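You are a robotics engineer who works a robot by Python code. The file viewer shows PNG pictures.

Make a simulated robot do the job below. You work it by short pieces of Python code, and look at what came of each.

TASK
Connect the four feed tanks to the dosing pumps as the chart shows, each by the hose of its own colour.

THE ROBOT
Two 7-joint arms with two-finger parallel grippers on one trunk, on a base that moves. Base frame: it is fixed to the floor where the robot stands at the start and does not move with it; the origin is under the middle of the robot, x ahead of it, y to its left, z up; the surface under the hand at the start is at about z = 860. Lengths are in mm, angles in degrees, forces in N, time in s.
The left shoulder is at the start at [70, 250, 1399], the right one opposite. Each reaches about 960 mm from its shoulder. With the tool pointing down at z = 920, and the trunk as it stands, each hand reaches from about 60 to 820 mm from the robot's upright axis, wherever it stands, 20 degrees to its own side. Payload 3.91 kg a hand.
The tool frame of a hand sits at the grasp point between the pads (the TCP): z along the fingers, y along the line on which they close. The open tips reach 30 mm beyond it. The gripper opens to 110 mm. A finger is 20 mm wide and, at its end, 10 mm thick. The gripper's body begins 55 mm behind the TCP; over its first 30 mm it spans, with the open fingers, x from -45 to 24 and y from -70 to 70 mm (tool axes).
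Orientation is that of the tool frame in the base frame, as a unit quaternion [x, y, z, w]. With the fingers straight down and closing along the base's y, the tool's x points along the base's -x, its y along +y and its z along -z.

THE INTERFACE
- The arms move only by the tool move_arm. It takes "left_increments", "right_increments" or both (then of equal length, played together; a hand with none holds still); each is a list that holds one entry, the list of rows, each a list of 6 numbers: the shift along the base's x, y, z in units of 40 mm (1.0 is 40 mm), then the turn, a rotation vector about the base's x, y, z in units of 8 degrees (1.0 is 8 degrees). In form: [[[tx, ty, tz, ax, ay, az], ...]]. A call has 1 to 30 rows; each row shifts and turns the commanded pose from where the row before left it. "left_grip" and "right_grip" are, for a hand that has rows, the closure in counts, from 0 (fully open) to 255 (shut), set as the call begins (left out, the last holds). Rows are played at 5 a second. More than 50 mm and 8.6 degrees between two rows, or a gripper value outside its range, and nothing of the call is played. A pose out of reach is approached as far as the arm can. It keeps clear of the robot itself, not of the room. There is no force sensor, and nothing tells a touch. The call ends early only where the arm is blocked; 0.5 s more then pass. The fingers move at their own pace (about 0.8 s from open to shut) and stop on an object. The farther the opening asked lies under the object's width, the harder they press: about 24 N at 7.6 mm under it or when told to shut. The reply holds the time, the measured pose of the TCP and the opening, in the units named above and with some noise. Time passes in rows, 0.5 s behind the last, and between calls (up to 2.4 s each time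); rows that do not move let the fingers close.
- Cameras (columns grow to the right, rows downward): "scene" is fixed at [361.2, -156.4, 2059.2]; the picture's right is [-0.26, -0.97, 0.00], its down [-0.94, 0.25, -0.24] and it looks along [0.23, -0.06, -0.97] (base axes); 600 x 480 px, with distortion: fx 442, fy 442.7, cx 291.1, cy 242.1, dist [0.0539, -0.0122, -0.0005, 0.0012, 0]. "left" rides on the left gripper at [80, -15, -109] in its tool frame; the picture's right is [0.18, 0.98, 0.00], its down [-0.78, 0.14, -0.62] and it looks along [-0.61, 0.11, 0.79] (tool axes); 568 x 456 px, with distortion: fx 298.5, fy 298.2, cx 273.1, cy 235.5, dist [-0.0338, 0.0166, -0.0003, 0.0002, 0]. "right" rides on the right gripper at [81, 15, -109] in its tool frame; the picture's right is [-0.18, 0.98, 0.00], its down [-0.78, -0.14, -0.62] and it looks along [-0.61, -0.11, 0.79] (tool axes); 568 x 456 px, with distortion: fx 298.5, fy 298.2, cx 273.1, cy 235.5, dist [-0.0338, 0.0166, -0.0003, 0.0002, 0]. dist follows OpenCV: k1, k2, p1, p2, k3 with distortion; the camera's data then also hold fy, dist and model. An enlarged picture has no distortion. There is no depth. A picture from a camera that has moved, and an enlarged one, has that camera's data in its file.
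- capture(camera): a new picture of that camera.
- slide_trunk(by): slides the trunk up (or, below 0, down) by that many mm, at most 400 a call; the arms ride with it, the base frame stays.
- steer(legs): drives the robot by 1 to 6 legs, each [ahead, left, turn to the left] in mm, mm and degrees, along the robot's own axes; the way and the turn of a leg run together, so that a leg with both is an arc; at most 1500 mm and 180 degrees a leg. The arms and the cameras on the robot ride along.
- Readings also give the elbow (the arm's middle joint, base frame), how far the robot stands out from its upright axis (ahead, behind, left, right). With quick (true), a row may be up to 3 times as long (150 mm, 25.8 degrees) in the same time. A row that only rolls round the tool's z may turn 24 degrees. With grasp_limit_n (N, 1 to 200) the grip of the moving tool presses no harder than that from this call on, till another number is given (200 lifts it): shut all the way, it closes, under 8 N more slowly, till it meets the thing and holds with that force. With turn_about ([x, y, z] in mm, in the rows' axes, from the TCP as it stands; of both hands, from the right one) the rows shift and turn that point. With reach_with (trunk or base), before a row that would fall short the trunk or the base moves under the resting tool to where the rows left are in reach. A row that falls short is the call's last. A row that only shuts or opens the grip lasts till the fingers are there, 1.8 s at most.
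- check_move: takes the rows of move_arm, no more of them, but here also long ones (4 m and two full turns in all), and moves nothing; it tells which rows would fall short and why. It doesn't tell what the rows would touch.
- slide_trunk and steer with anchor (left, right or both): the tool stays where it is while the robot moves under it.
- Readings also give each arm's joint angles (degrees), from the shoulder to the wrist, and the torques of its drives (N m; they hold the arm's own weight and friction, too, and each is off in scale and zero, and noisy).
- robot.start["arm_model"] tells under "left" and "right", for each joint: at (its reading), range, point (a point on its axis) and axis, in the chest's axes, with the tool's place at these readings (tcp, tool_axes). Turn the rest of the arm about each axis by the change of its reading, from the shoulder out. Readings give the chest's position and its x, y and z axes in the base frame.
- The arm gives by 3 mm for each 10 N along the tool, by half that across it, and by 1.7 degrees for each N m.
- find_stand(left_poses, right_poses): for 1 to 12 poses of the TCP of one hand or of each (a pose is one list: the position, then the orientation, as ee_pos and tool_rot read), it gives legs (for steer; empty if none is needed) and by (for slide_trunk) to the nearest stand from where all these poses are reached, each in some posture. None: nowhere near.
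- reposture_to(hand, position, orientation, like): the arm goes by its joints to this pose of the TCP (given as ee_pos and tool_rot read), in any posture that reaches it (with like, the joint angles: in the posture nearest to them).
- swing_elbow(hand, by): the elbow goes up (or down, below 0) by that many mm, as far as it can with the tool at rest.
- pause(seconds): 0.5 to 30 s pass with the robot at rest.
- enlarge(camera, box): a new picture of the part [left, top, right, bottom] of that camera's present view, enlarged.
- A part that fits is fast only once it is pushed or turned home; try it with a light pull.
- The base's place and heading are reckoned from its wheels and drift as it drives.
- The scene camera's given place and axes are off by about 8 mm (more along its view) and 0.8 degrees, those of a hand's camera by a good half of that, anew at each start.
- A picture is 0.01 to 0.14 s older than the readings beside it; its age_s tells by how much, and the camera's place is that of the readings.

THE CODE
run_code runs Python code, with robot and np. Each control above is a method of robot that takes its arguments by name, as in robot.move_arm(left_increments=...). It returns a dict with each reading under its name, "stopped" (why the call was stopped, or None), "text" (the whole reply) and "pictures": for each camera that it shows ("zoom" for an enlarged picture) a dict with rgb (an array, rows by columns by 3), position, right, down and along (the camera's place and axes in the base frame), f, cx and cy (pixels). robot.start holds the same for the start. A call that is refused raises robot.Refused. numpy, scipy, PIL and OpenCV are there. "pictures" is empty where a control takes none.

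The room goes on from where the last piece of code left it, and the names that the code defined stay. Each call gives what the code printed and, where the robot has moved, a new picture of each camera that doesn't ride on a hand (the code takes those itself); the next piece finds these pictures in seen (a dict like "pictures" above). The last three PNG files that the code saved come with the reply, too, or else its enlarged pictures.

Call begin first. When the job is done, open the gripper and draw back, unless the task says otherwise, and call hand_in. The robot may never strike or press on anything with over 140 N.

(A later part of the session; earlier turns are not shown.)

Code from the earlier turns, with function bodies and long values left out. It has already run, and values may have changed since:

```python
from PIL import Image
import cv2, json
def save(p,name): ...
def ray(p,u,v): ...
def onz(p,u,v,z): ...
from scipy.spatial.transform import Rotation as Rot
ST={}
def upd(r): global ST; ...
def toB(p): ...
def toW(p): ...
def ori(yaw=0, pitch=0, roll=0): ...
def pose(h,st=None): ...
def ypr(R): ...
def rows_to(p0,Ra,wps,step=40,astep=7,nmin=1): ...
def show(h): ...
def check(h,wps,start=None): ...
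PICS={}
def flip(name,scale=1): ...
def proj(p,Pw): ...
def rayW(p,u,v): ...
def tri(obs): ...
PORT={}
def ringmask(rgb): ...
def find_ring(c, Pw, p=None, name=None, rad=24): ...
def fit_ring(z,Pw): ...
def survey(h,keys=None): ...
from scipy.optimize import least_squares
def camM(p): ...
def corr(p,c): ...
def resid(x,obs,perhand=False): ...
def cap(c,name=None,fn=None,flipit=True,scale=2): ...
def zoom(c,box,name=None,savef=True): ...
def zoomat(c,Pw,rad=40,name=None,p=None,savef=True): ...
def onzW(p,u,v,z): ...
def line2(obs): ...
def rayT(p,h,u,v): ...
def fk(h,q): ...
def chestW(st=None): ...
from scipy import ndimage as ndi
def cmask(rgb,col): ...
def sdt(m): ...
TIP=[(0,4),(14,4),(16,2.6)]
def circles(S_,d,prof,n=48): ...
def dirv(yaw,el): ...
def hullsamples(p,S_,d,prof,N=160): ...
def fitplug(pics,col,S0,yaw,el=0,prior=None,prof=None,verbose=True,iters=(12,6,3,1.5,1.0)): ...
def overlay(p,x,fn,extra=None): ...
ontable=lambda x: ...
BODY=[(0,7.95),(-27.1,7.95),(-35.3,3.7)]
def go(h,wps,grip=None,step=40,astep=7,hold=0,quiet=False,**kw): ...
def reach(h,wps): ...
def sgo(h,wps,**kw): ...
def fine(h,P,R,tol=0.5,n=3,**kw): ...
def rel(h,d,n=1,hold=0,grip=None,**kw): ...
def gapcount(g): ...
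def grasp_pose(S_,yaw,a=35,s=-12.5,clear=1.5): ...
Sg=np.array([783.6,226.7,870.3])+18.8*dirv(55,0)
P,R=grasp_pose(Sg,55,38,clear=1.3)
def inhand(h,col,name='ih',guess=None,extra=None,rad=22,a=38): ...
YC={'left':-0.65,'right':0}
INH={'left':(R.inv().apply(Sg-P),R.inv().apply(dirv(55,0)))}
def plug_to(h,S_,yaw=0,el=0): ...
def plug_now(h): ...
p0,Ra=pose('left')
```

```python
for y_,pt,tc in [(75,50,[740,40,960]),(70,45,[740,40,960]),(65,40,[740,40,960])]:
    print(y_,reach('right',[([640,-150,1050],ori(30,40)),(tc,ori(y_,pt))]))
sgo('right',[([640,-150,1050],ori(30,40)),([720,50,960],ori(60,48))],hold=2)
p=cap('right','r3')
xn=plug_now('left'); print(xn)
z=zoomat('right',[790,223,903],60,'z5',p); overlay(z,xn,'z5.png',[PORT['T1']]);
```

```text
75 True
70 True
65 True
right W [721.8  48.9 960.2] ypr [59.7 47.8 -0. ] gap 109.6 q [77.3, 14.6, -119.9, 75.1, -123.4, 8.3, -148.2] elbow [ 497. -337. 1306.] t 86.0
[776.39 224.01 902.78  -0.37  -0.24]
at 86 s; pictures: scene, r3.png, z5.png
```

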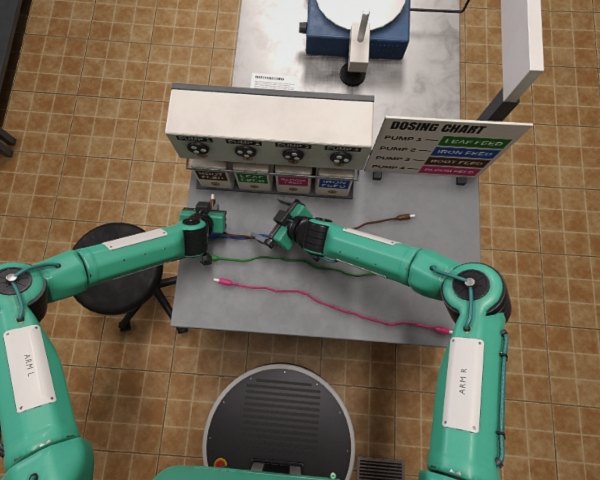

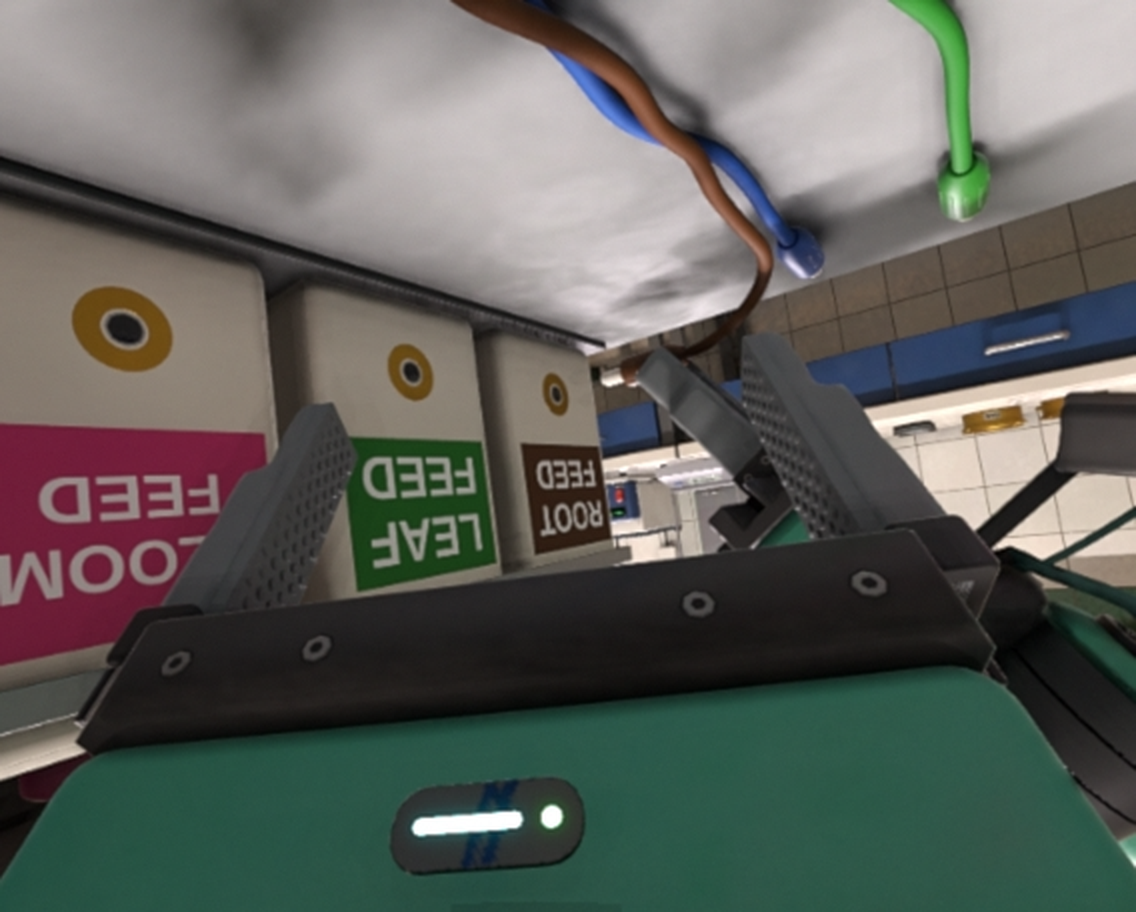

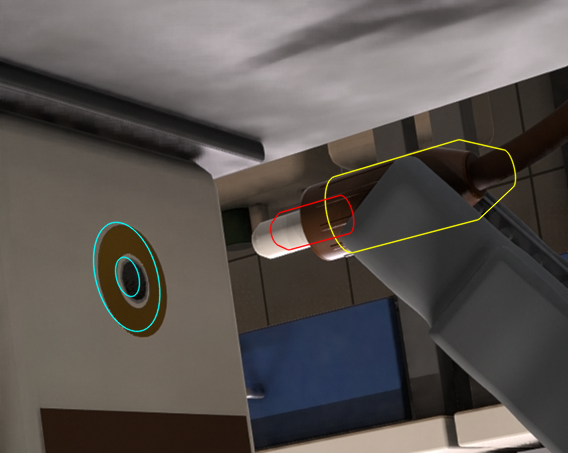

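```python
def lab(p):
    if 'lab' not in p:
        f=(p['rgb'].astype(np.float32)/255)
        p['lab']=cv2.GaussianBlur(cv2.cvtColor(f,cv2.COLOR_RGB2LAB),(0,0),0.8)*np.array([1,1.5,1.5],np.float32)
    return p['lab']
def edge_search(p,q,nrm,rng):
    L=lab(p); s=np.arange(-rng-1.5,rng+1.51,0.5)
    X=q[:,None,:]+s[None,:,None]*nrm[:,None,:]; tg=np.c_[-nrm[:,1],nrm[:,0]]
    V=0
    for o in (-1.5,0,1.5):
        Y=X+o*tg[:,None,:]
        V=V+np.stack([ndi.map_coordinates(L[...,c],[Y[...,1],Y[...,0]],order=1,mode='nearest') for c in range(3)],-1)/3
    G=np.linalg.norm(V[:,4:]-V[:,:-4],axis=2); ss=s[2:-2]
    Gw=np.sqrt(G)*np.exp(-0.5*(ss/(rng*1.0))**2); k=np.clip(Gw.argmax(1),1,len(ss)-2); i=np.arange(len(q))
    for _ in range(3):
        k=np.clip(k+np.where(G[i,k+1]>G[i,k],1,np.where(G[i,k-1]>G[i,k],-1,0)),1,len(ss)-2)
    a,b_,c=G[i,k-1],G[i,k],G[i,k+1]; off=np.clip(0.5*(a-c)/np.minimum(a-2*b_+c,-1e-6),-1,1)
    return ss[k]+0.5*off,np.clip(b_/10,0,1)
def finger_occ(p,X,hands=('left','right'),pad=0.6):
    o=toW(p['position']); occ=np.zeros(len(X),bool)
    for h in hands:
        P_,R_=p['pose'][h]; g=p.get('gap',{}).get(h,ST[h+'_finger_gap'])/2+0.6
        ot=R_.inv().apply(o-P_); D=R_.inv().apply(X-o)
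        for sg in (1,-1):
            for (z0,z1,th) in [(-55,30,9),(-55,2,15)]:
                ys=sorted([YC[h]+sg*g,YC[h]+sg*(g+th)]); lo=np.array([-10-pad,ys[0]-pad*(sg<0),z0]); hi=np.array([10+pad,ys[1]+pad*(sg>0),z1+pad])
                t1=(lo-ot)/D; t2=(hi-ot)/D; tn=np.minimum(t1,t2).max(1); tf=np.maximum(t1,t2).min(1)
                occ|=(tn<tf)&(tn<1)&(tf>0)
    return occ
def ringfix(p,Pw,rngs=(14,7,3,2),verbose=True,mask=None):
    # returns a copy of the picture whose principal point is shifted so that the ring sits at Pw
    C=circles(np.array(Pw),np.array([1.,0,0]),[(0,13.0)],120); uv=proj(p,C); tg=np.roll(uv,-1,0)-np.roll(uv,1,0); tg/=np.linalg.norm(tg,axis=1)[:,None]; nr=np.c_[tg[:,1],-tg[:,0]]
    c0=uv.mean(0); nr*=np.sign(((uv-c0)*nr).sum(1))[:,None]
    hsv=cv2.cvtColor(cv2.GaussianBlur(p['rgb'],(0,0),1),cv2.COLOR_RGB2HSV); ym=((hsv[...,0]>14)&(hsv[...,0]<30)&(hsv[...,1]>115)).astype(float)
    s=np.arange(-30,30.1,0.5); sh=np.zeros(3); X=uv[:,None]+s[None,:,None]*nr[:,None]
    M=ndi.map_coordinates(ym,[X[...,1],X[...,0]],order=1); G=M[:,:-4]-M[:,4:]; k=G.argmax(1); ok=(G.max(1)>0.8)&~finger_occ(p,C); off=s[2:-2][k]
    if ok.sum()<15: print('ring not found'); return p
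    A=np.c_[nr,np.ones(len(nr))]
    sh=least_squares(lambda v:np.r_[(A@v-off)[ok],v[2]*0.7],sh,loss='cauchy',f_scale=3).x
    ok&=abs(A@sh-off)<4
    e,w=edge_search(p,uv+(A@sh)[:,None]*nr,nr,2.5); off=A@sh+e
    sh=least_squares(lambda v:np.r_[((A@v-off)*w)[ok],v[2]*0.7],sh,loss='cauchy',f_scale=0.7).x
    q=dict(p); q['cx']=p['cx']+sh[0]; q['cy']=p['cy']+sh[1]
    sc=np.linalg.norm(toW(p['position'])-Pw)/p['f']
    if verbose: print(' ring shift mm',(sh*sc).round(2),'n',ok.sum())
    return q
def fitedges(pics,x0,prior=None,rngs=(12,8,5,3,2,2),verbose=True,smin=-36,tip=True):
    x=np.array(x0,float)
    for rng in rngs:
        M=[]
        for p in pics:
            d=dirv(*x[3:]); uvB=proj(p,circles(x[:3],d,BODY)); uvT=proj(p,circles(x[:3],d,TIP))
            hB=cv2.convexHull(uvB.astype(np.float32)); hT=cv2.convexHull(uvT.astype(np.float32))
            for prof,N in ([(BODY,140),(TIP,70)] if tip else [(BODY,140)]):
                i,j,w=hullsamples(p,x[:3],d,prof,N); C=circles(x[:3],d,prof); X=C[i]*(1-w[:,None])+C[j]*w[:,None]
                uv=proj(p,C); q=proj(p,X); tg=uv[j]-uv[i]; tg/=np.linalg.norm(tg,axis=1)[:,None]+1e-9; nr=np.c_[tg[:,1],-tg[:,0]]
                H,W_=p['rgb'].shape[:2]; sa=(X-x[:3])@d
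                ok=(q[:,0]>3)&(q[:,0]<W_-4)&(q[:,1]>3)&(q[:,1]<H-4)&~finger_occ(p,X)&(sa>smin)&(X[:,0]<830.5)
                if prof is BODY: ok&=~((i>=96)&(j>=96))
                else: ok&=np.array([cv2.pointPolygonTest(hB,(float(a),float(b_)),True)<-4 for a,b_ in q])
                if ok.sum()==0: continue
                e,wt=edge_search(p,q[ok],nr[ok],rng)
                M.append((p,prof,i[ok],j[ok],w[ok],q[ok]+e[:,None]*nr[ok],nr[ok],wt))
        def res(x,raw=False):
            out=[]
            for p,prof,i,j,w,tq,nr,wt in M:
                C=circles(x[:3],dirv(*x[3:]),prof); q=proj(p,C[i]*(1-w[:,None])+C[j]*w[:,None]); r=((q-tq)*nr).sum(1)
                sc=max(0.8,rng/3)
                out.append(r if raw else wt*np.sign(r)*np.sqrt(np.log1p((r/sc)**2)))
            return out if raw else np.r_[np.concatenate(out),prior(x) if prior else []]
        x=least_squares(res,x,jac=lambda x:np.array([(res(x+e)-res(x-e))/0.04 for e in np.eye(5)*0.02]).T).x
    if verbose: print(' edge fit',x.round(2),[(len(r),round(float(np.median(abs(r))),2)) for r in res(x,True)])
    return x
def handprior(h,wy=2,wd=2,a0=None,wa=0.3):
    P_,R_=pose(h)
    def pr(x):
        s_=R_.inv().apply(x[:3]-P_); d=R_.inv().apply(dirv(*x[3:])); a=np.degrees(np.arctan2(d[2],-d[0]))
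        return [(s_[1]-YC[h])*wy,d[1]*57*wd,0 if a0 is None else (a-a0)*wa]
    return pr
def setinh(h,x):
    P_,R_=pose(h); s_=R_.inv().apply(x[:3]-P_); d=R_.inv().apply(dirv(*x[3:])); INH[h]=(s_,d)
    print(' in hand S',s_.round(2),'d',d.round(3),'a %.1f'%np.degrees(np.arctan2(d[2],-d[0])))
def both(ims,fn):
    Image.fromarray(np.concatenate(ims,1)).save(fn)
zr=ringfix(PICS['z5'],PORT['T1'])
zl=zoomat('left',[795,223,903],22,'z6',savef=False); zl=ringfix(zl,PORT['T1'])
x0=xn+[5.5,0,0,0,0]
xf=fitedges([zl,zr],x0,handprior('left',1,1))
both([overlay(zl,xf,None,[PORT['T1']]),overlay(zr,xf,None,[PORT['T1']])],'o.png')
both([zl['rgb'],zr['rgb']],'o0.png')
```

```text
ring shift mm [ 1.31  0.97 -0.12] n 120
 ring shift mm [-0.03 -0.95 -0.01] n 46
 edge fit [784.09 226.02 901.37   3.41   0.83] [(80, 0.9), (5, 1.38), (76, 0.47), (41, 0.26)]
at 86 s; pictures: o.png, o0.png
```

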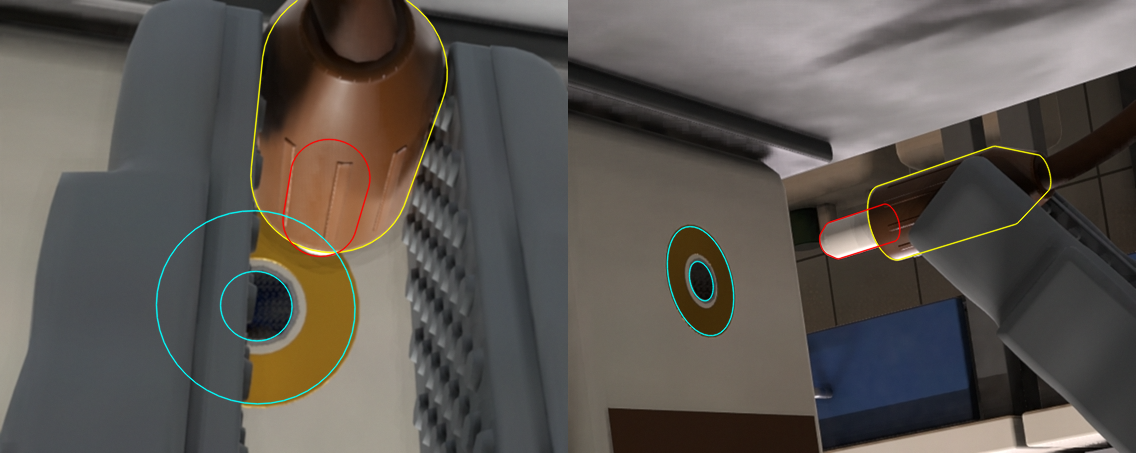

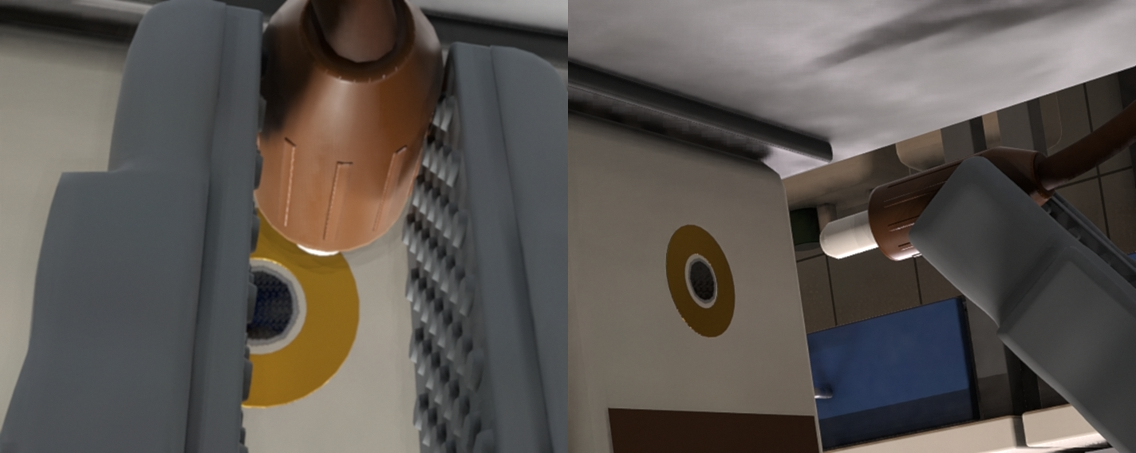

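```python
def shift_plug(h,x,Sgoal,yaw=0,el=0,rot=True,n=None,hold=1):
    # move the hand so that the measured plug pose x goes to the goal; relative move
    P_,R_=pose(h); d=dirv(*x[3:]); g=dirv(yaw,el); ax=np.cross(d,g)
    dR=Rot.from_rotvec(ax) if rot else Rot.identity()
    Pn=np.array(Sgoal,float)-dR.apply(x[:3]-P_)
    assert go(h,(Pn,dR*R_),step=10,astep=3,hold=hold,quiet=True)
    fine(h,Pn,dR*R_,tol=0.5,n=2)
OTH={'left':'right','right':'left'}
def measure(h,port,wy=1,wd=1,name='o',x0=None,rl=24,rr=42,rngs=(10,7,5,3,2,2)):
    xn=plug_now(h) if x0 is None else np.array(x0,float); Pw=PORT[port]
    zl=zoomat(h,xn[:3]-4*dirv(*xn[3:]),rl,'zl',savef=False); zl=ringfix(zl,Pw)
    zr=zoomat(OTH[h],(xn[:3]+Pw)/2-[8,0,0],max(rr,(Pw[0]-xn[0])/2+28),'zr',savef=False); zr=ringfix(zr,Pw)
    xf=fitedges([zl,zr],xn,handprior(h,wy,wd),rngs=rngs)
    top=np.concatenate([zl['rgb'],zr['rgb']],1); bot=np.concatenate([overlay(zl,xf,None,[Pw]),overlay(zr,xf,None,[Pw])],1)
    Image.fromarray(np.concatenate([top,bot],0)).save(name+'.png')
    print(' tip minus port',(xf[:3]+16*dirv(*xf[3:])-Pw).round(2),' shoulder gap %.1f'%(Pw[0]-xf[0]))
    return xf
setinh('left',xf)
shift_plug('left',xf,PORT['T1']-[24,0,0])
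xf=measure('left','T1'); setinh('left',xf)
```

```text
in hand S [-15.22   2.06  43.32] d [-0.8   0.07  0.6 ] a 36.9
left W [767.7 224.  928.5] ypr [-3.6 36.9 -0. ] gap 14.8 q [74.0, 34.3, -114.7, 80.2, -146.1, 38.4, -98.0] elbow [ 451.  457. 1300.] t 89.5
 ring shift mm [-0.16 -1.31 -0.11] n 31
 ring shift mm [ 1.26  0.97 -0.12] n 120
 edge fit [806.41 223.54 902.06  -0.18  -0.72] [(106, 0.71), (3, 0.55), (80, 0.66), (41, 0.28)]
 tip minus port [-8.9   0.19 -1.14]  shoulder gap 24.9
 in hand S [-15.07   1.95  44.36] d [-0.79  0.06  0.61] a 37.6
at 90 s; pictures: scene, o.png
```

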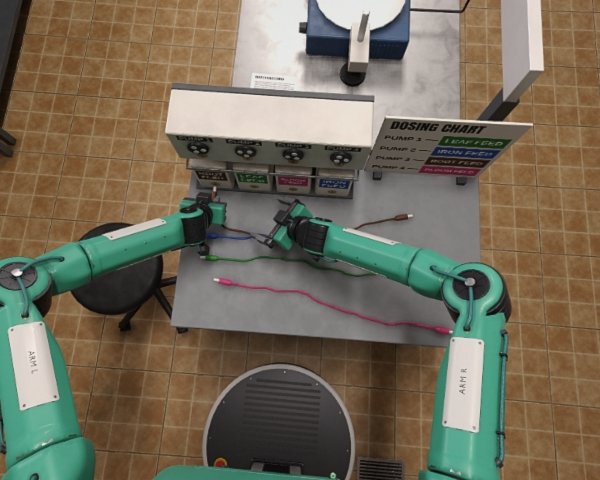

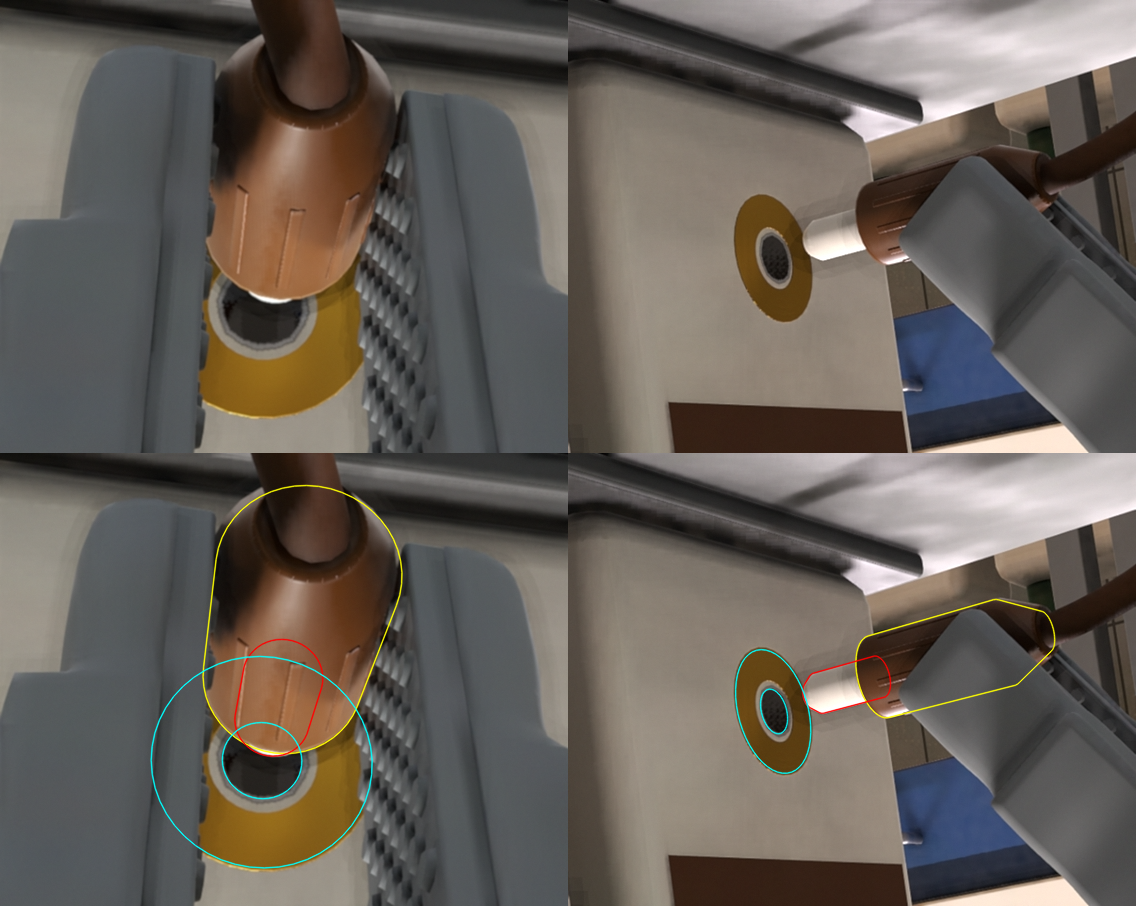

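```python
rel('left',[4,-0.2,1.1],n=2,hold=1); show('left'); print(ST['left_joint torques'])
rel('left',[10,0,0],n=5,hold=1); show('left'); print(ST['left_joint torques'])
xf=measure('left','T1'); setinh('left',xf)
```

```text
left W [772.1 223.7 927.5] ypr [-3.6 36.9 -0. ] gap 14.8 q [74.2, 33.9, -114.8, 79.5, -145.3, 38.0, -98.6] elbow [ 453.  456. 1300.] t 90.4
[27.17, -0.18, 9.5, -0.84, -0.28, -0.3, -0.24]
left W [780.6 223.9 928.5] ypr [-3.6 36.7 -0. ] gap 14.8 q [74.4, 33.0, -114.9, 77.4, -143.6, 37.0, -100.0] elbow [ 458.  451. 1299.] t 92.0
[28.54, 1.11, 9.74, -2.18, -0.41, -0.32, -0.24]
 ring shift mm [ 1.13 -0.25 -0.  ] n 23
 ring shift mm [ 1.25  1.01 -0.14] n 106
 edge fit [819.62 223.26 903.3   -0.26   0.21] [(105, 0.74), (76, 0.5), (15, 1.15)]
 tip minus port [ 4.32 -0.12  0.36]  shoulder gap 11.7
 in hand S [-16.16   1.78  43.5 ] d [-0.8   0.06  0.59] a 36.5
at 92 s; pictures: scene, o.png
```

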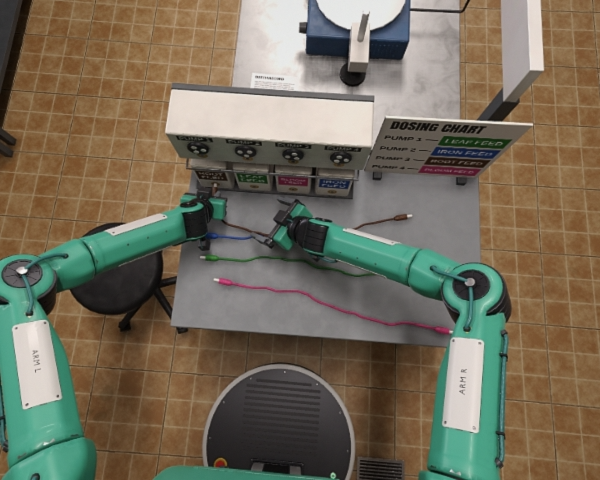

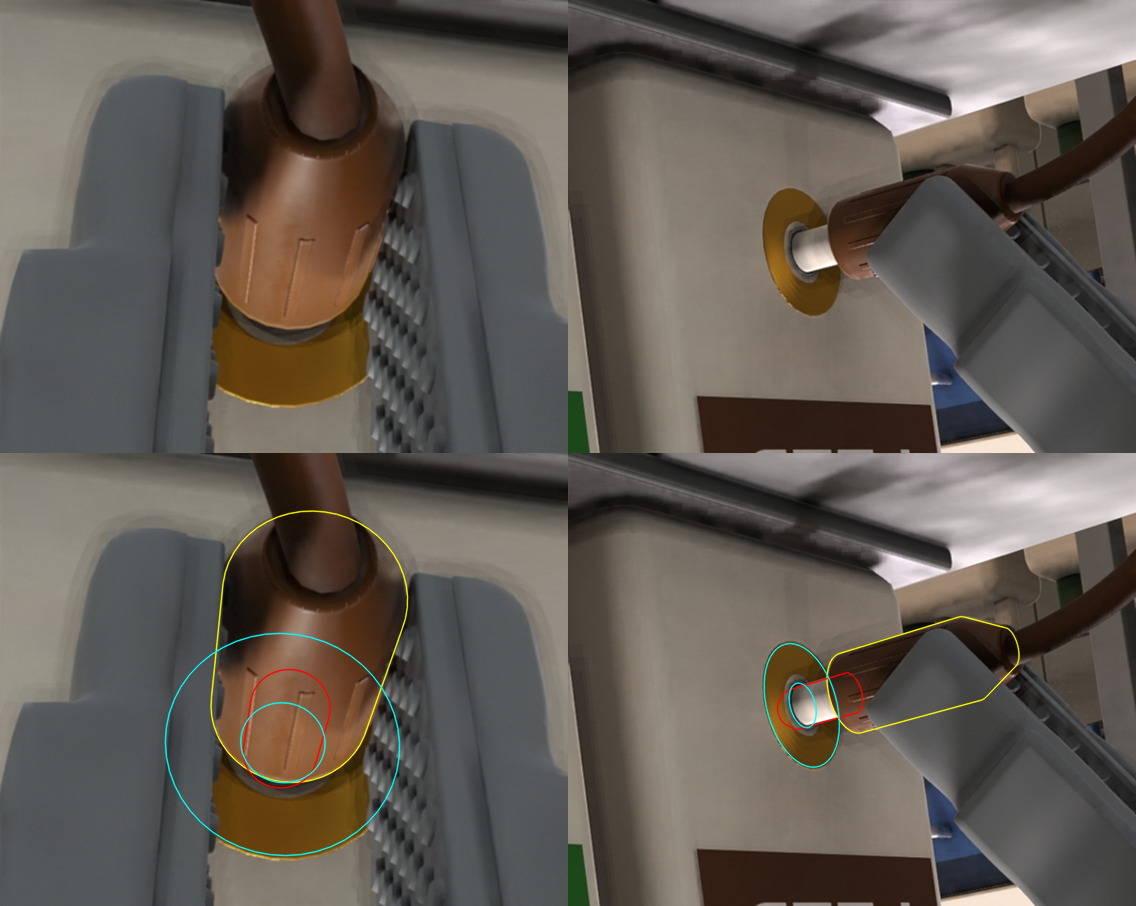

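```python
rel('left',[12,0,0],n=6,hold=1); show('left'); print(ST['left_joint torques'])
xf=measure('left','T1'); setinh('left',xf)
```

```text
left W [789.1 223.7 928.5] ypr [-3.7 36.5  0.1] gap 14.8 q [74.5, 31.8, -115.2, 75.0, -141.5, 36.1, -101.6] elbow [ 461.  441. 1297.] t 93.5
[33.19, -2.1, 12.8, -4.37, -1.32, -1.31, -0.35]
 ring shift mm [ 0.37  0.47 -0.02] n 22
 ring shift mm [ 0.54 -0.37 -0.09] n 92
 edge fit [827.36 223.14 903.03  -0.2    1.53] [(97, 0.92), (77, 0.4)]
 tip minus port [12.06 -0.21  0.46]  shoulder gap 3.9
 in hand S [-15.61   1.9   43.23] d [-0.82  0.06  0.57] a 35.0
at 94 s; pictures: scene, o.png
```

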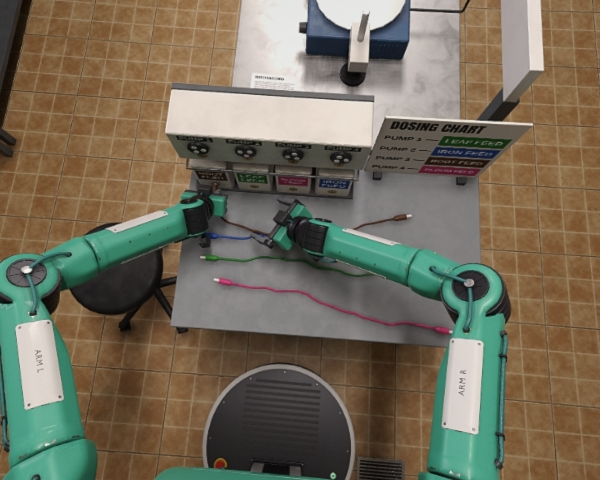

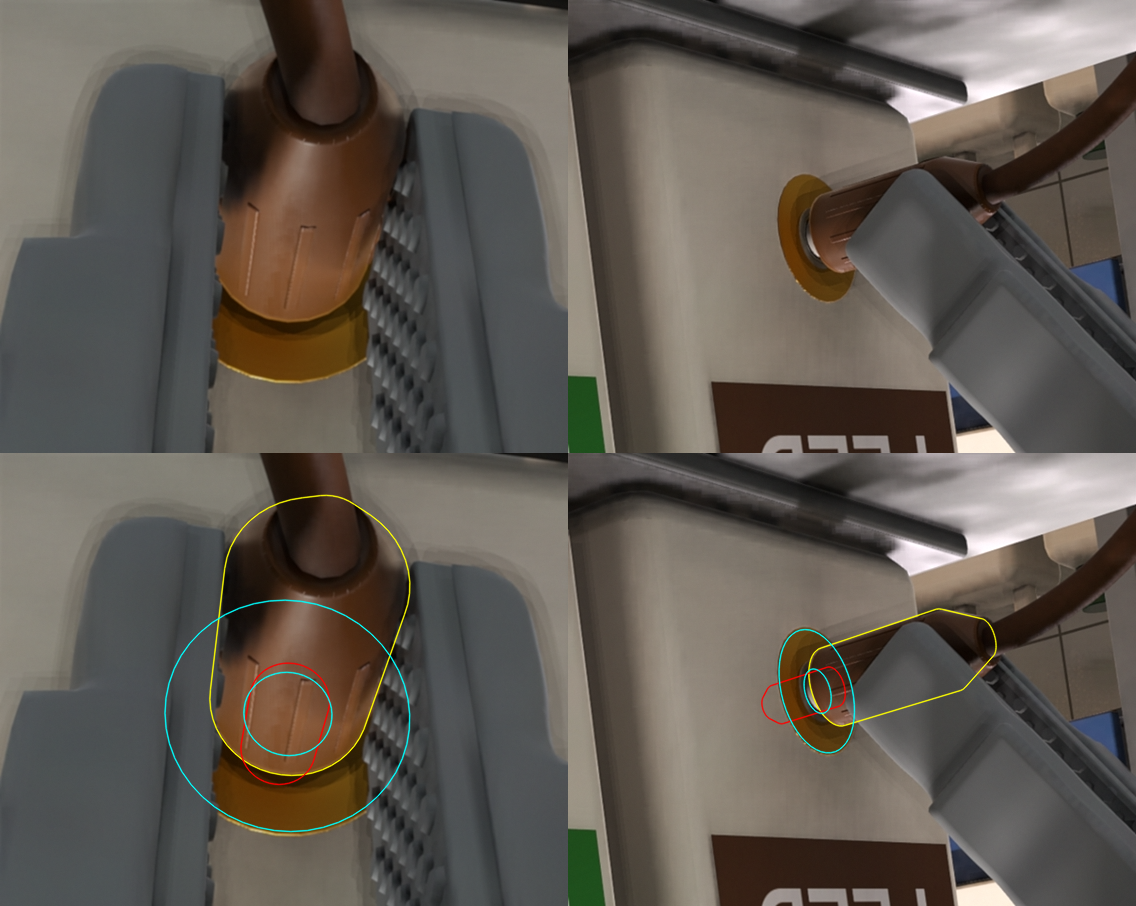

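```python
def jac(h,q):
    c,M=chestW(); p0,R0_,_=fk(h,q); J=[]
    for i in range(7):
        q2=np.array(q,float); q2[i]+=0.1; J.append(M@(fk(h,q2)[0]-p0)/np.radians(0.1)/1000)
    return np.array(J)
TQ0={'left':np.array([27.9,0.5,9.6,-1.5,-0.35,-0.31,-0.24])}
def force(h):
    J=jac(h,ST[h+'_joint angles']); w=np.array([0.3,0.3,0.5,0.6,3,3,3])
    return np.linalg.lstsq(J*w[:,None],(np.array(ST[h+'_joint torques'])-TQ0[h])*w,rcond=None)[0]
print(force('left'))
for i in range(2):
    rel('left',[2.5,0,0],n=2,hold=1); print(pose('left')[0],'F',force('left'))
xf=measure('left','T1'); setinh('left',xf)
```

```text
[14.63 -4.13 -3.35]
[794.   223.79 927.6 ] F [10.79 -3.54 -1.14]
[794.09 223.83 927.7 ] F [14.7  -3.36 -1.29]
 ring shift mm [ 2.14 -0.87 -0.01] n 20
 ring shift mm [ 0.49 -0.35 -0.09] n 74
 edge fit [830.32 223.28 903.47  -0.77   2.31] [(94, 1.06), (64, 0.89)]
 tip minus port [15.   -0.23  1.12]  shoulder gap 1.0
 in hand S [-14.75   1.84  40.97] d [-0.83  0.05  0.56] a 34.1
at 95 s; pictures: scene, o.png
```

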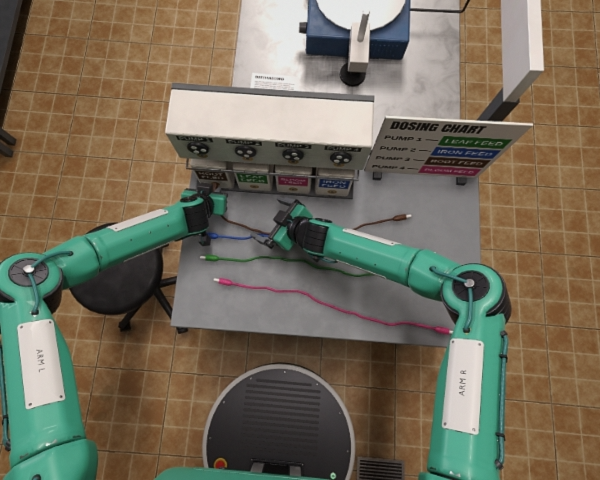

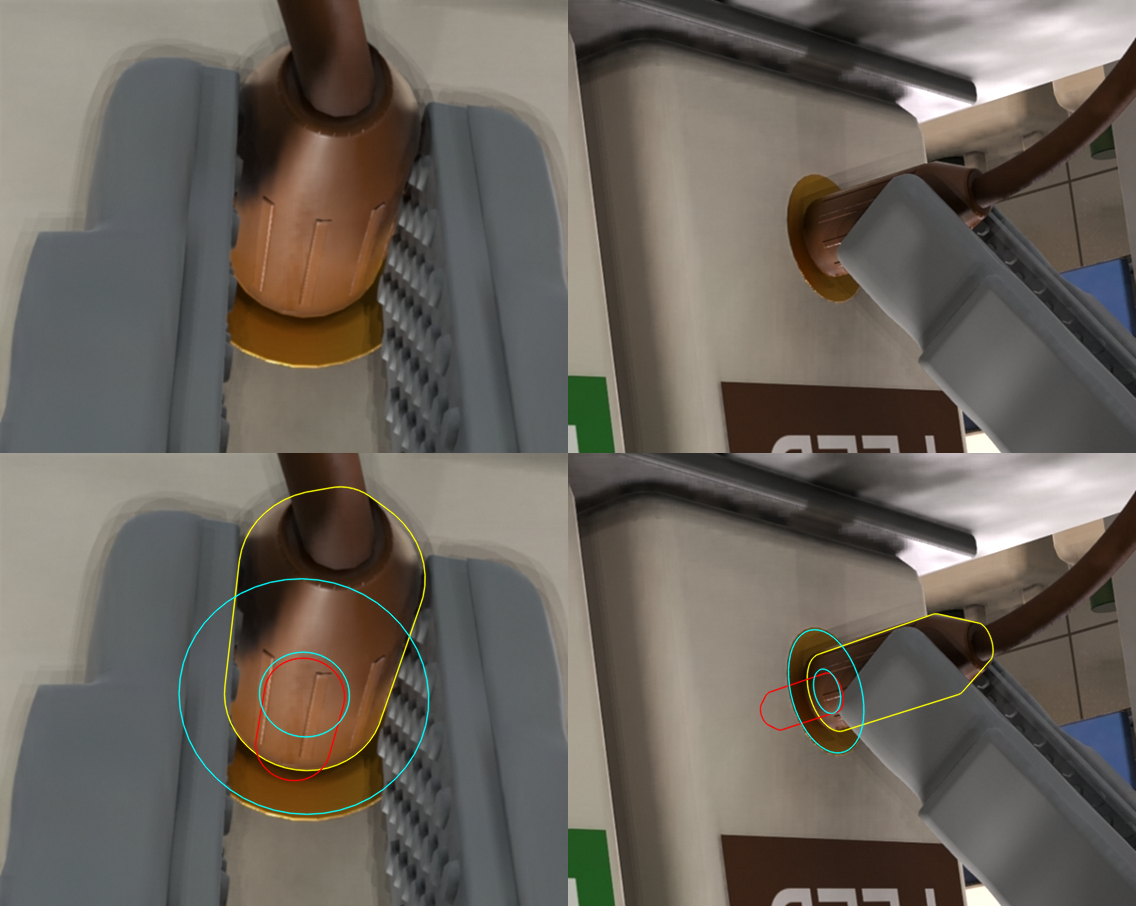

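```python
for d_ in [-4,-2,-1.5]:
    rel('left',[d_,0,0],n=2,hold=1); print(pose('left')[0],'F',force('left'))
xf=measure('left','T1',x0=xf); setinh('left',xf)
```

```text
[794.03 224.01 927.7 ] F [ 5.97 -1.82  2.55]
[793.93 223.98 927.8 ] F [ 5.93 -1.49  0.79]
[793.81 224.04 927.8 ] F [-1.48 -1.34  2.36]
 ring shift mm [ 0.11 -0.99 -0.  ] n 24
 ring shift mm [ 0.65 -0.91 -0.13] n 67
 edge fit [830.33 221.8  903.39  -3.08   1.38] [(72, 0.99), (74, 0.47)]
 tip minus port [15.01 -2.36  0.77]  shoulder gap 1.0
 in hand S [-14.48   0.04  41.54] d [-0.81  0.01  0.58] a 35.7
at 97 s; pictures: scene, o.png
```

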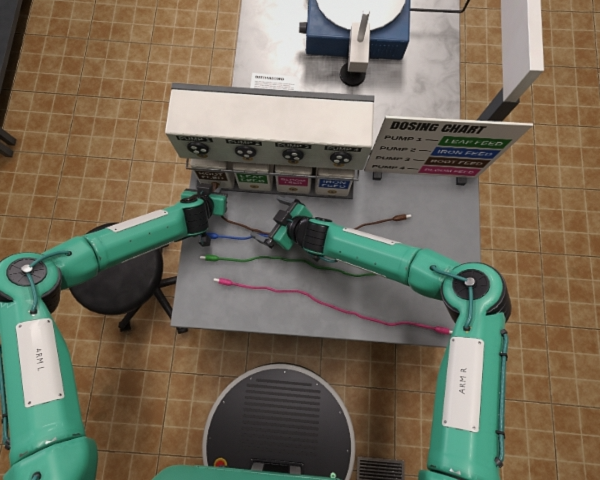

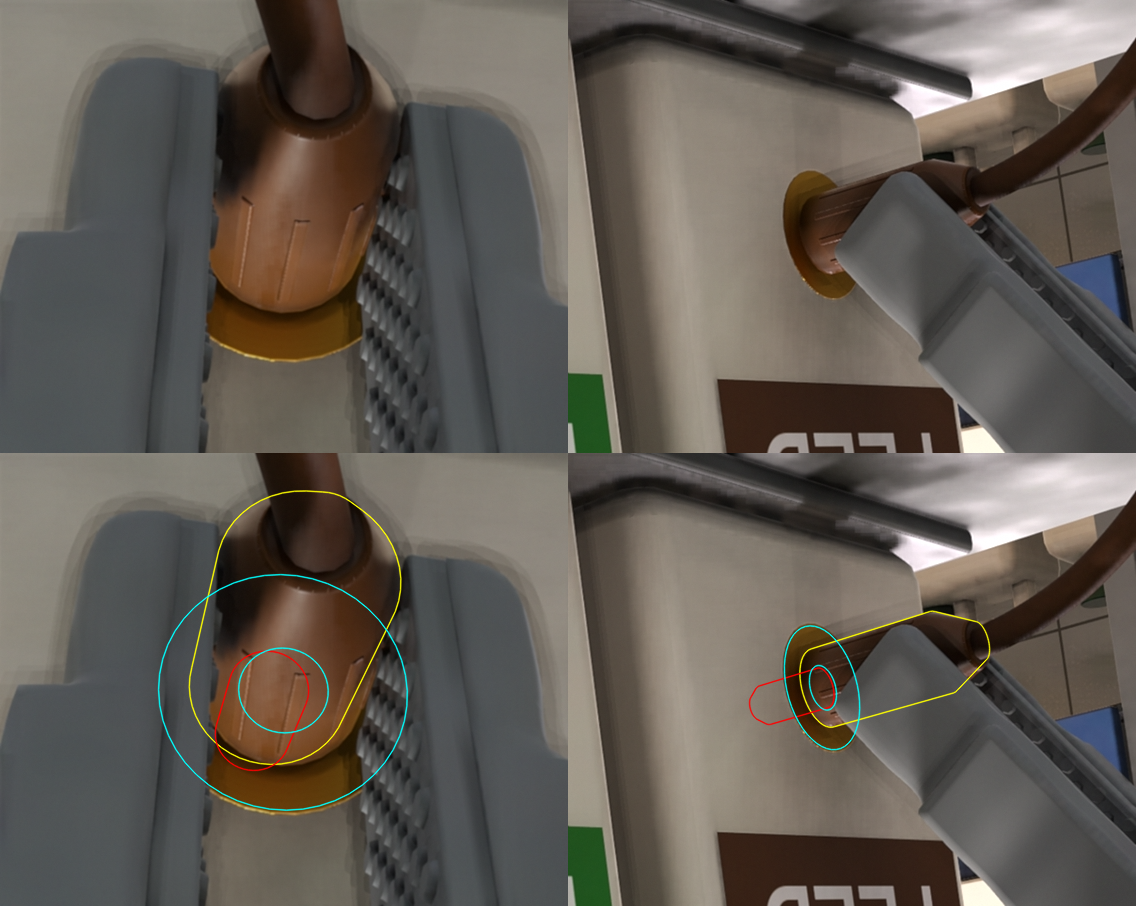

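```python
rel('left',[-2,0,0],n=2,hold=1); print(pose('left')[0],'F',force('left'))
rel('left',[5,0,0],n=2,hold=1); print(pose('left')[0],'F',force('left'))
rel('left',[0,0,0],grip=gapcount(40),hold=2); print(pose('left')[0],'F',force('left'))
p0,Ra=pose('left')
sgo('left',[(p0+[-15,0,30],Ra),(p0+[-60,10,90],Ra)],step=15)
z=zoomat('right',PORT['T1']-[15,0,0],40,'z7')
cap('right','r4');
```

```text
[793.58 224.07 927.8 ] F [-3.93 -2.02 -1.58]
[793.77 224.14 927.9 ] F [ 2.42 -1.96 -1.07]
[795.23 223.58 927.9 ] F [-0.1  -0.45 -0.84]
left W [ 735.1  232.8 1019.2] ypr [-3.8 37.2 -0.1] gap 39.7 q [83.3, 42.7, -115.3, 96.8, -142.6, 46.3, -98.9] elbow [ 429.  505. 1358.] t 101.6
at 102 s; pictures: scene, z7.png, r4.png
```

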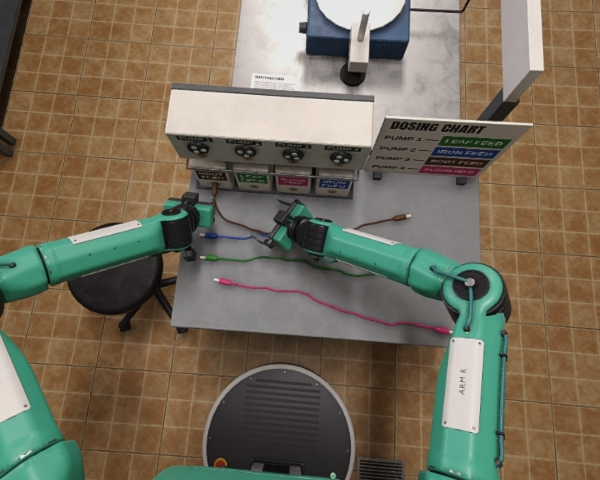

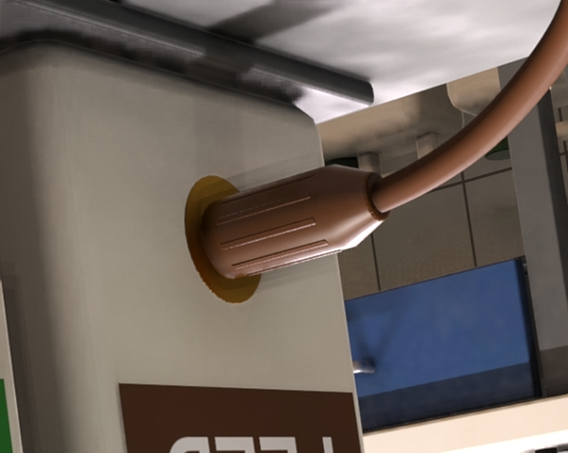

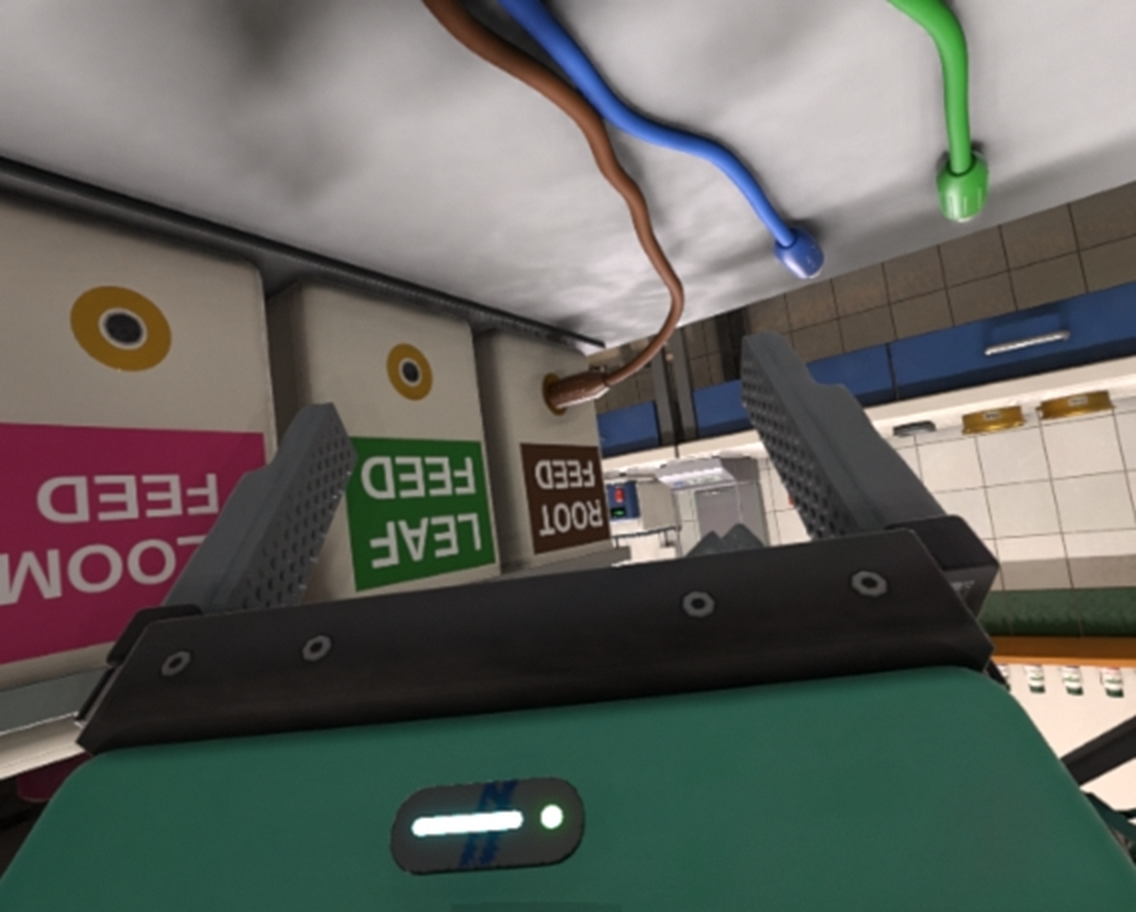

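```python
sgo('right',[([660,-60,1040],ori(40,40)),([560,-480,1150],ori(0,20))])
sgo('left',([600,380,1120],ori(0,30)))
z=zoom('scene',[160,140,490,360],'s1')
```

```text
right W [ 558.4 -485.5 1149.4] ypr [ 0.2 20.   0.3] gap 109.6 q [93.5, 85.9, -104.5, 115.8, -105.5, 62.5, -146.9] elbow [ 166. -649. 1397.] t 105.8
left W [ 599.5  383.  1122.3] ypr [-0.4 29.9 -0.1] gap 39.7 q [98.3, 74.5, -118.5, 120.6, -126.0, 53.0, -119.9] elbow [ 248.  630. 1407.] t 108.2
at 108 s; pictures: scene, s1.png
```

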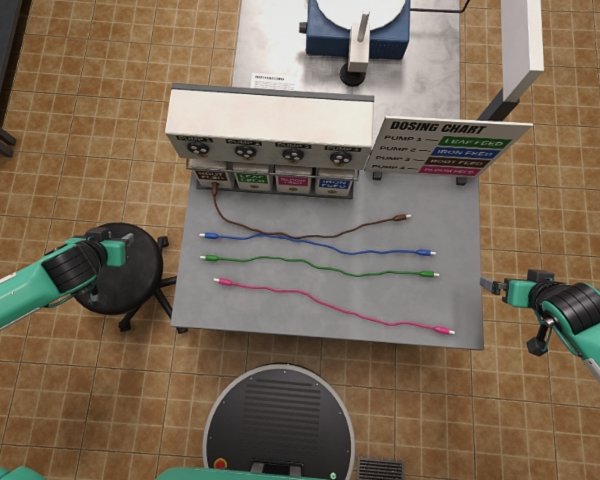

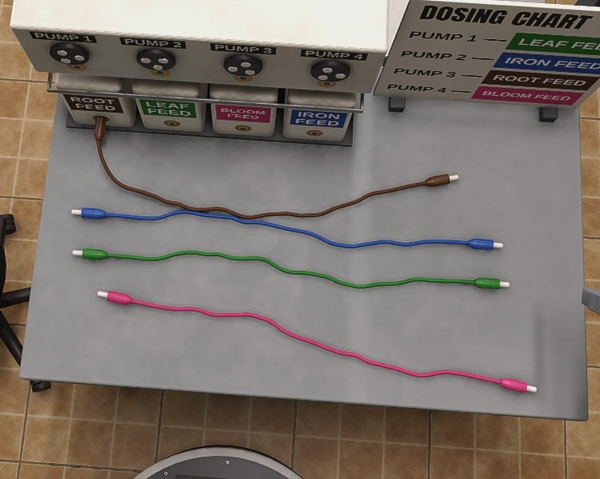

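```python
def scene_pt(z,u,v,h=870):
    return onzW(z,u,v,h)+SOFF
SOFF=np.zeros(3)
s1=PICS['s1']
print('scene green L shoulder',scene_pt(s1,84,253),'true 623.9 231.8')
SOFF=np.array([623.9,231.8,870])-scene_pt(s1,84,253)
a_=scene_pt(s1,449,179); b_=scene_pt(s1,427,183); print(a_,b_)
def look_plug(h,col,S0,yaw,a=38,name='lp',hi=150):
    S0=np.array(S0,float); S0[2]=870.2; d=dirv(yaw,0)
    ont=lambda x:[(x[2]-870.2)*10,x[4]*5]
    P1=S0-10*d; P1[2]=870+hi
    sgo(h,(P1,ori(yaw,5)),grip=gapcount(42),hold=2)
    z1=zoomat(h,S0-10*d,50,savef=False)
    x=fitplug([z1],col,S0,yaw,prior=ont,iters=(40,20,10,5,2.5,1.5))
    x=fitedges([z1],x,ont,rngs=(4,2,2))
    P,R=grasp_pose(x[:3],x[3],a)
    sgo(h,(P+[0,0,55],R),hold=2)
    z2=zoomat(h,x[:3]-10*dirv(x[3],0),35,savef=False)
    x2=fitedges([z1,z2],x,lambda x:[(x[2]-870.2)*2,x[4]*1],rngs=(10,6,4,2,2))
    both([overlay(z1,x2,None),overlay(z2,x2,None)],name+'.png')
    return x2
yw=np.degrees(np.arctan2((a_-b_)[1],(a_-b_)[0])); print(yw)
xb=look_plug('right','brown',a_,yw)
```

```text
scene green L shoulder [621.31 220.07 870.  ] true 623.9 231.8
[ 780.09 -312.01  870.  ] [ 771.22 -278.52  870.  ]
-75.14940168197307
right W [ 782.6 -300.2 1019.5] ypr [-75.2   5.1  -0.5] gap 42.1 q [79.4, 31.0, -101.1, 61.0, -95.2, 73.0, -72.8] elbow [ 461. -441. 1330.] t 111.7
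fit brown [ 785.25 -319.5   870.35  -75.03   -0.07] inl 0.89 med 0.92
 edge fit [ 785.39 -319.63  870.28  -74.92    0.12] [(129, 0.85), (45, 0.2)]
right W [ 775.1 -286.6  946.6] ypr [-75.1  37.8   0.2] gap 42.1 q [76.3, 18.1, -117.0, 57.6, -119.3, 77.6, -50.2] elbow [ 491. -363. 1302.] t 113.6
 edge fit [ 785.55 -320.08  869.35  -75.27    1.26] [(129, 0.85), (45, 0.27), (127, 0.97), (26, 2.03)]
at 114 s; pictures: scene, lp.png
```

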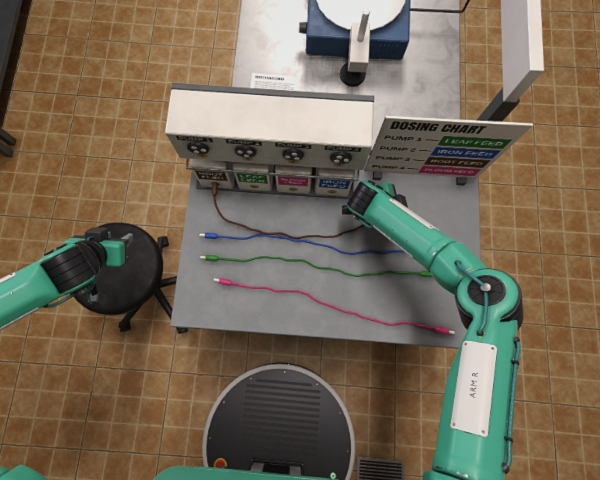

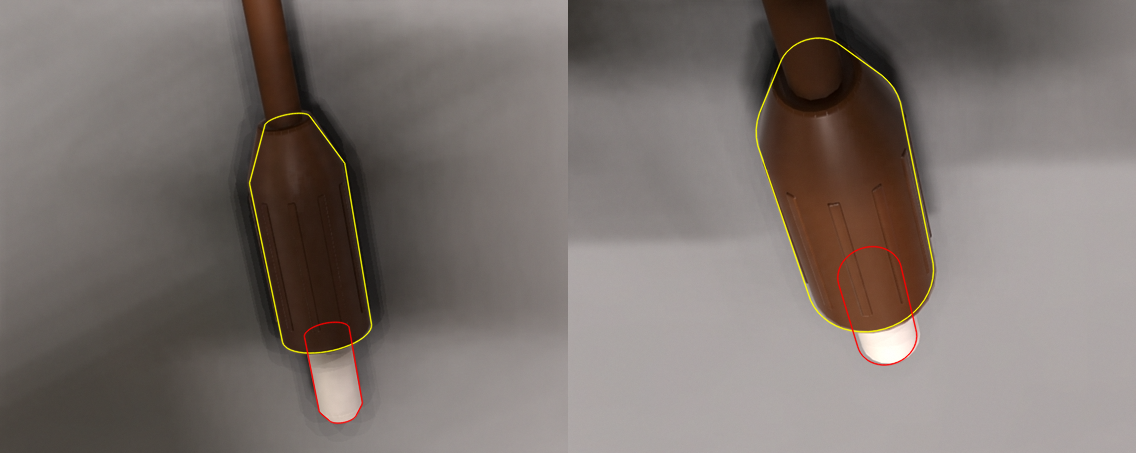

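```python
def pick(h,x,a=38,s=-13,clear=0.3,gap=34):
    P,R=grasp_pose(x[:3],x[3],a,s=s,clear=clear)
    assert go(h,(P+[0,0,14],R),step=20,grip=gapcount(gap),hold=1,quiet=True)
    fine(h,P+[0,0,5],R,n=2); 
    fine(h,P,R,n=2,tol=0.7)
    rel(h,[0,0,0],grip=gapcount(21),hold=1)
    rel(h,[0,0,0],grip=255,hold=2); show(h)
    setinh(h,np.r_[x[:3],x[3],0]); s_,d=INH[h]; s_[1]=YC[h]; d[1]=0; INH[h]=(s_,d/np.linalg.norm(d))
pick('right',xb)
xn=plug_now('right'); z=zoomat('right',xn[:3]-10*dirv(*xn[3:]),24,savef=False); both([z['rgb'],overlay(z,xn,None)],'o.png')
```

```text
right W [ 778.7 -288.4  899.2] ypr [-75.   38.1  -0.1] gap 33.8 q [71.2, 14.1, -117.3, 47.9, -119.6, 73.4, -52.4] elbow [ 487. -337. 1267.] t 115.8
right W [ 777.4 -290.1  892. ] ypr [-75.2  37.7   0.3] gap 33.8 q [70.6, 14.2, -117.3, 47.4, -119.9, 72.4, -52.2] elbow [ 484. -338. 1262.] t 117.0
right W [ 778.3 -290.8  891.8] ypr [-75.3  37.7   0.2] gap 14.5 q [70.5, 14.0, -117.2, 47.0, -119.8, 72.4, -52.5] elbow [ 487. -333. 1261.] t 118.8
 in hand S [-10.16  -0.46  36.24] d [-0.79  0.    0.61] a 37.7
at 119 s; pictures: scene, o.png
```

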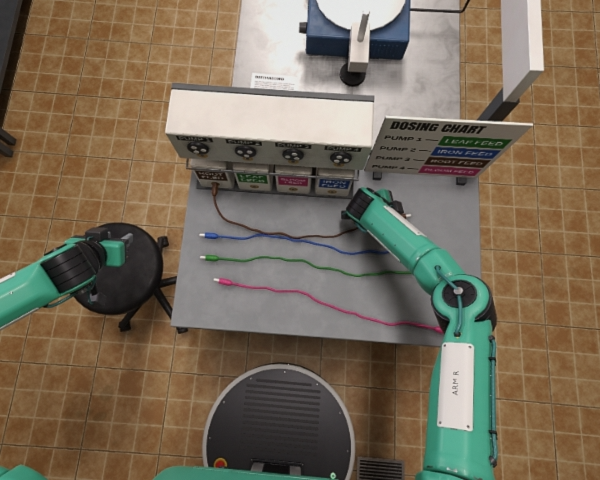

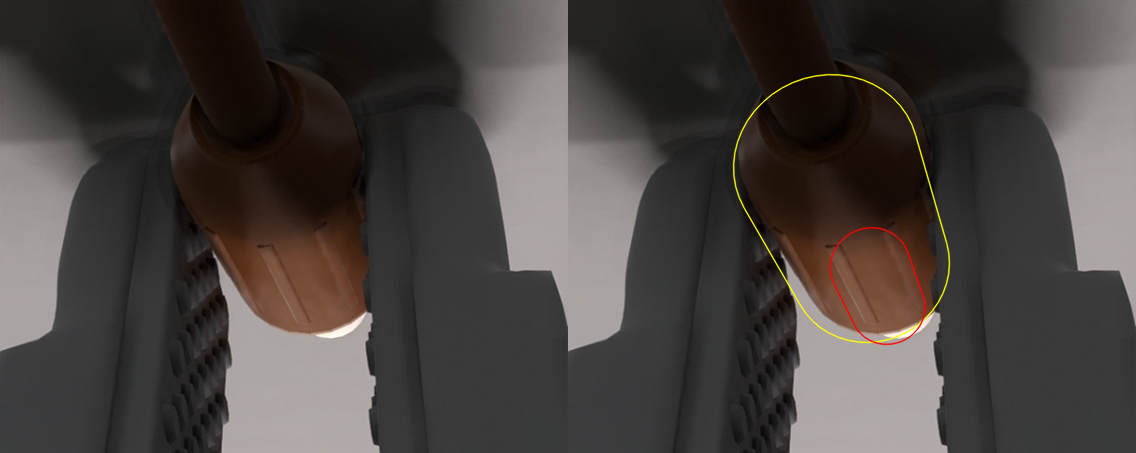

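```python
h='right'
wp=[plug_to(h,[785,-315,910],-75),plug_to(h,[770,-260,980],-62),plug_to(h,[750,-170,1050],-38),plug_to(h,[760,-70,1085],-14),plug_to(h,[778,3.6,1088.4],0)]
sgo(h,wp,step=20,astep=4,hold=2)
print(reach('left',[([640,330,1160],ori(-30,40)),([720,200,1150],ori(-60,48))]))
```

```text
right W [ 747.7    2.6 1110.2] ypr [ 0.1 37.6  0.1] gap 14.4 q [93.3, 11.4, -116.2, 87.4, -127.8, 60.2, -85.8] elbow [ 515. -316. 1420.] t 124.5
left hand would fall short: row 5, 6 (row 5: joint 7 at its end (1 is at the shoulder); short by 35.0 mm and 7.0 degrees; another posture of the arm reaches the last pose; with reach_with the robot looks for a place from which the rows are in reach)
False
at 125 s; pictures: scene
```

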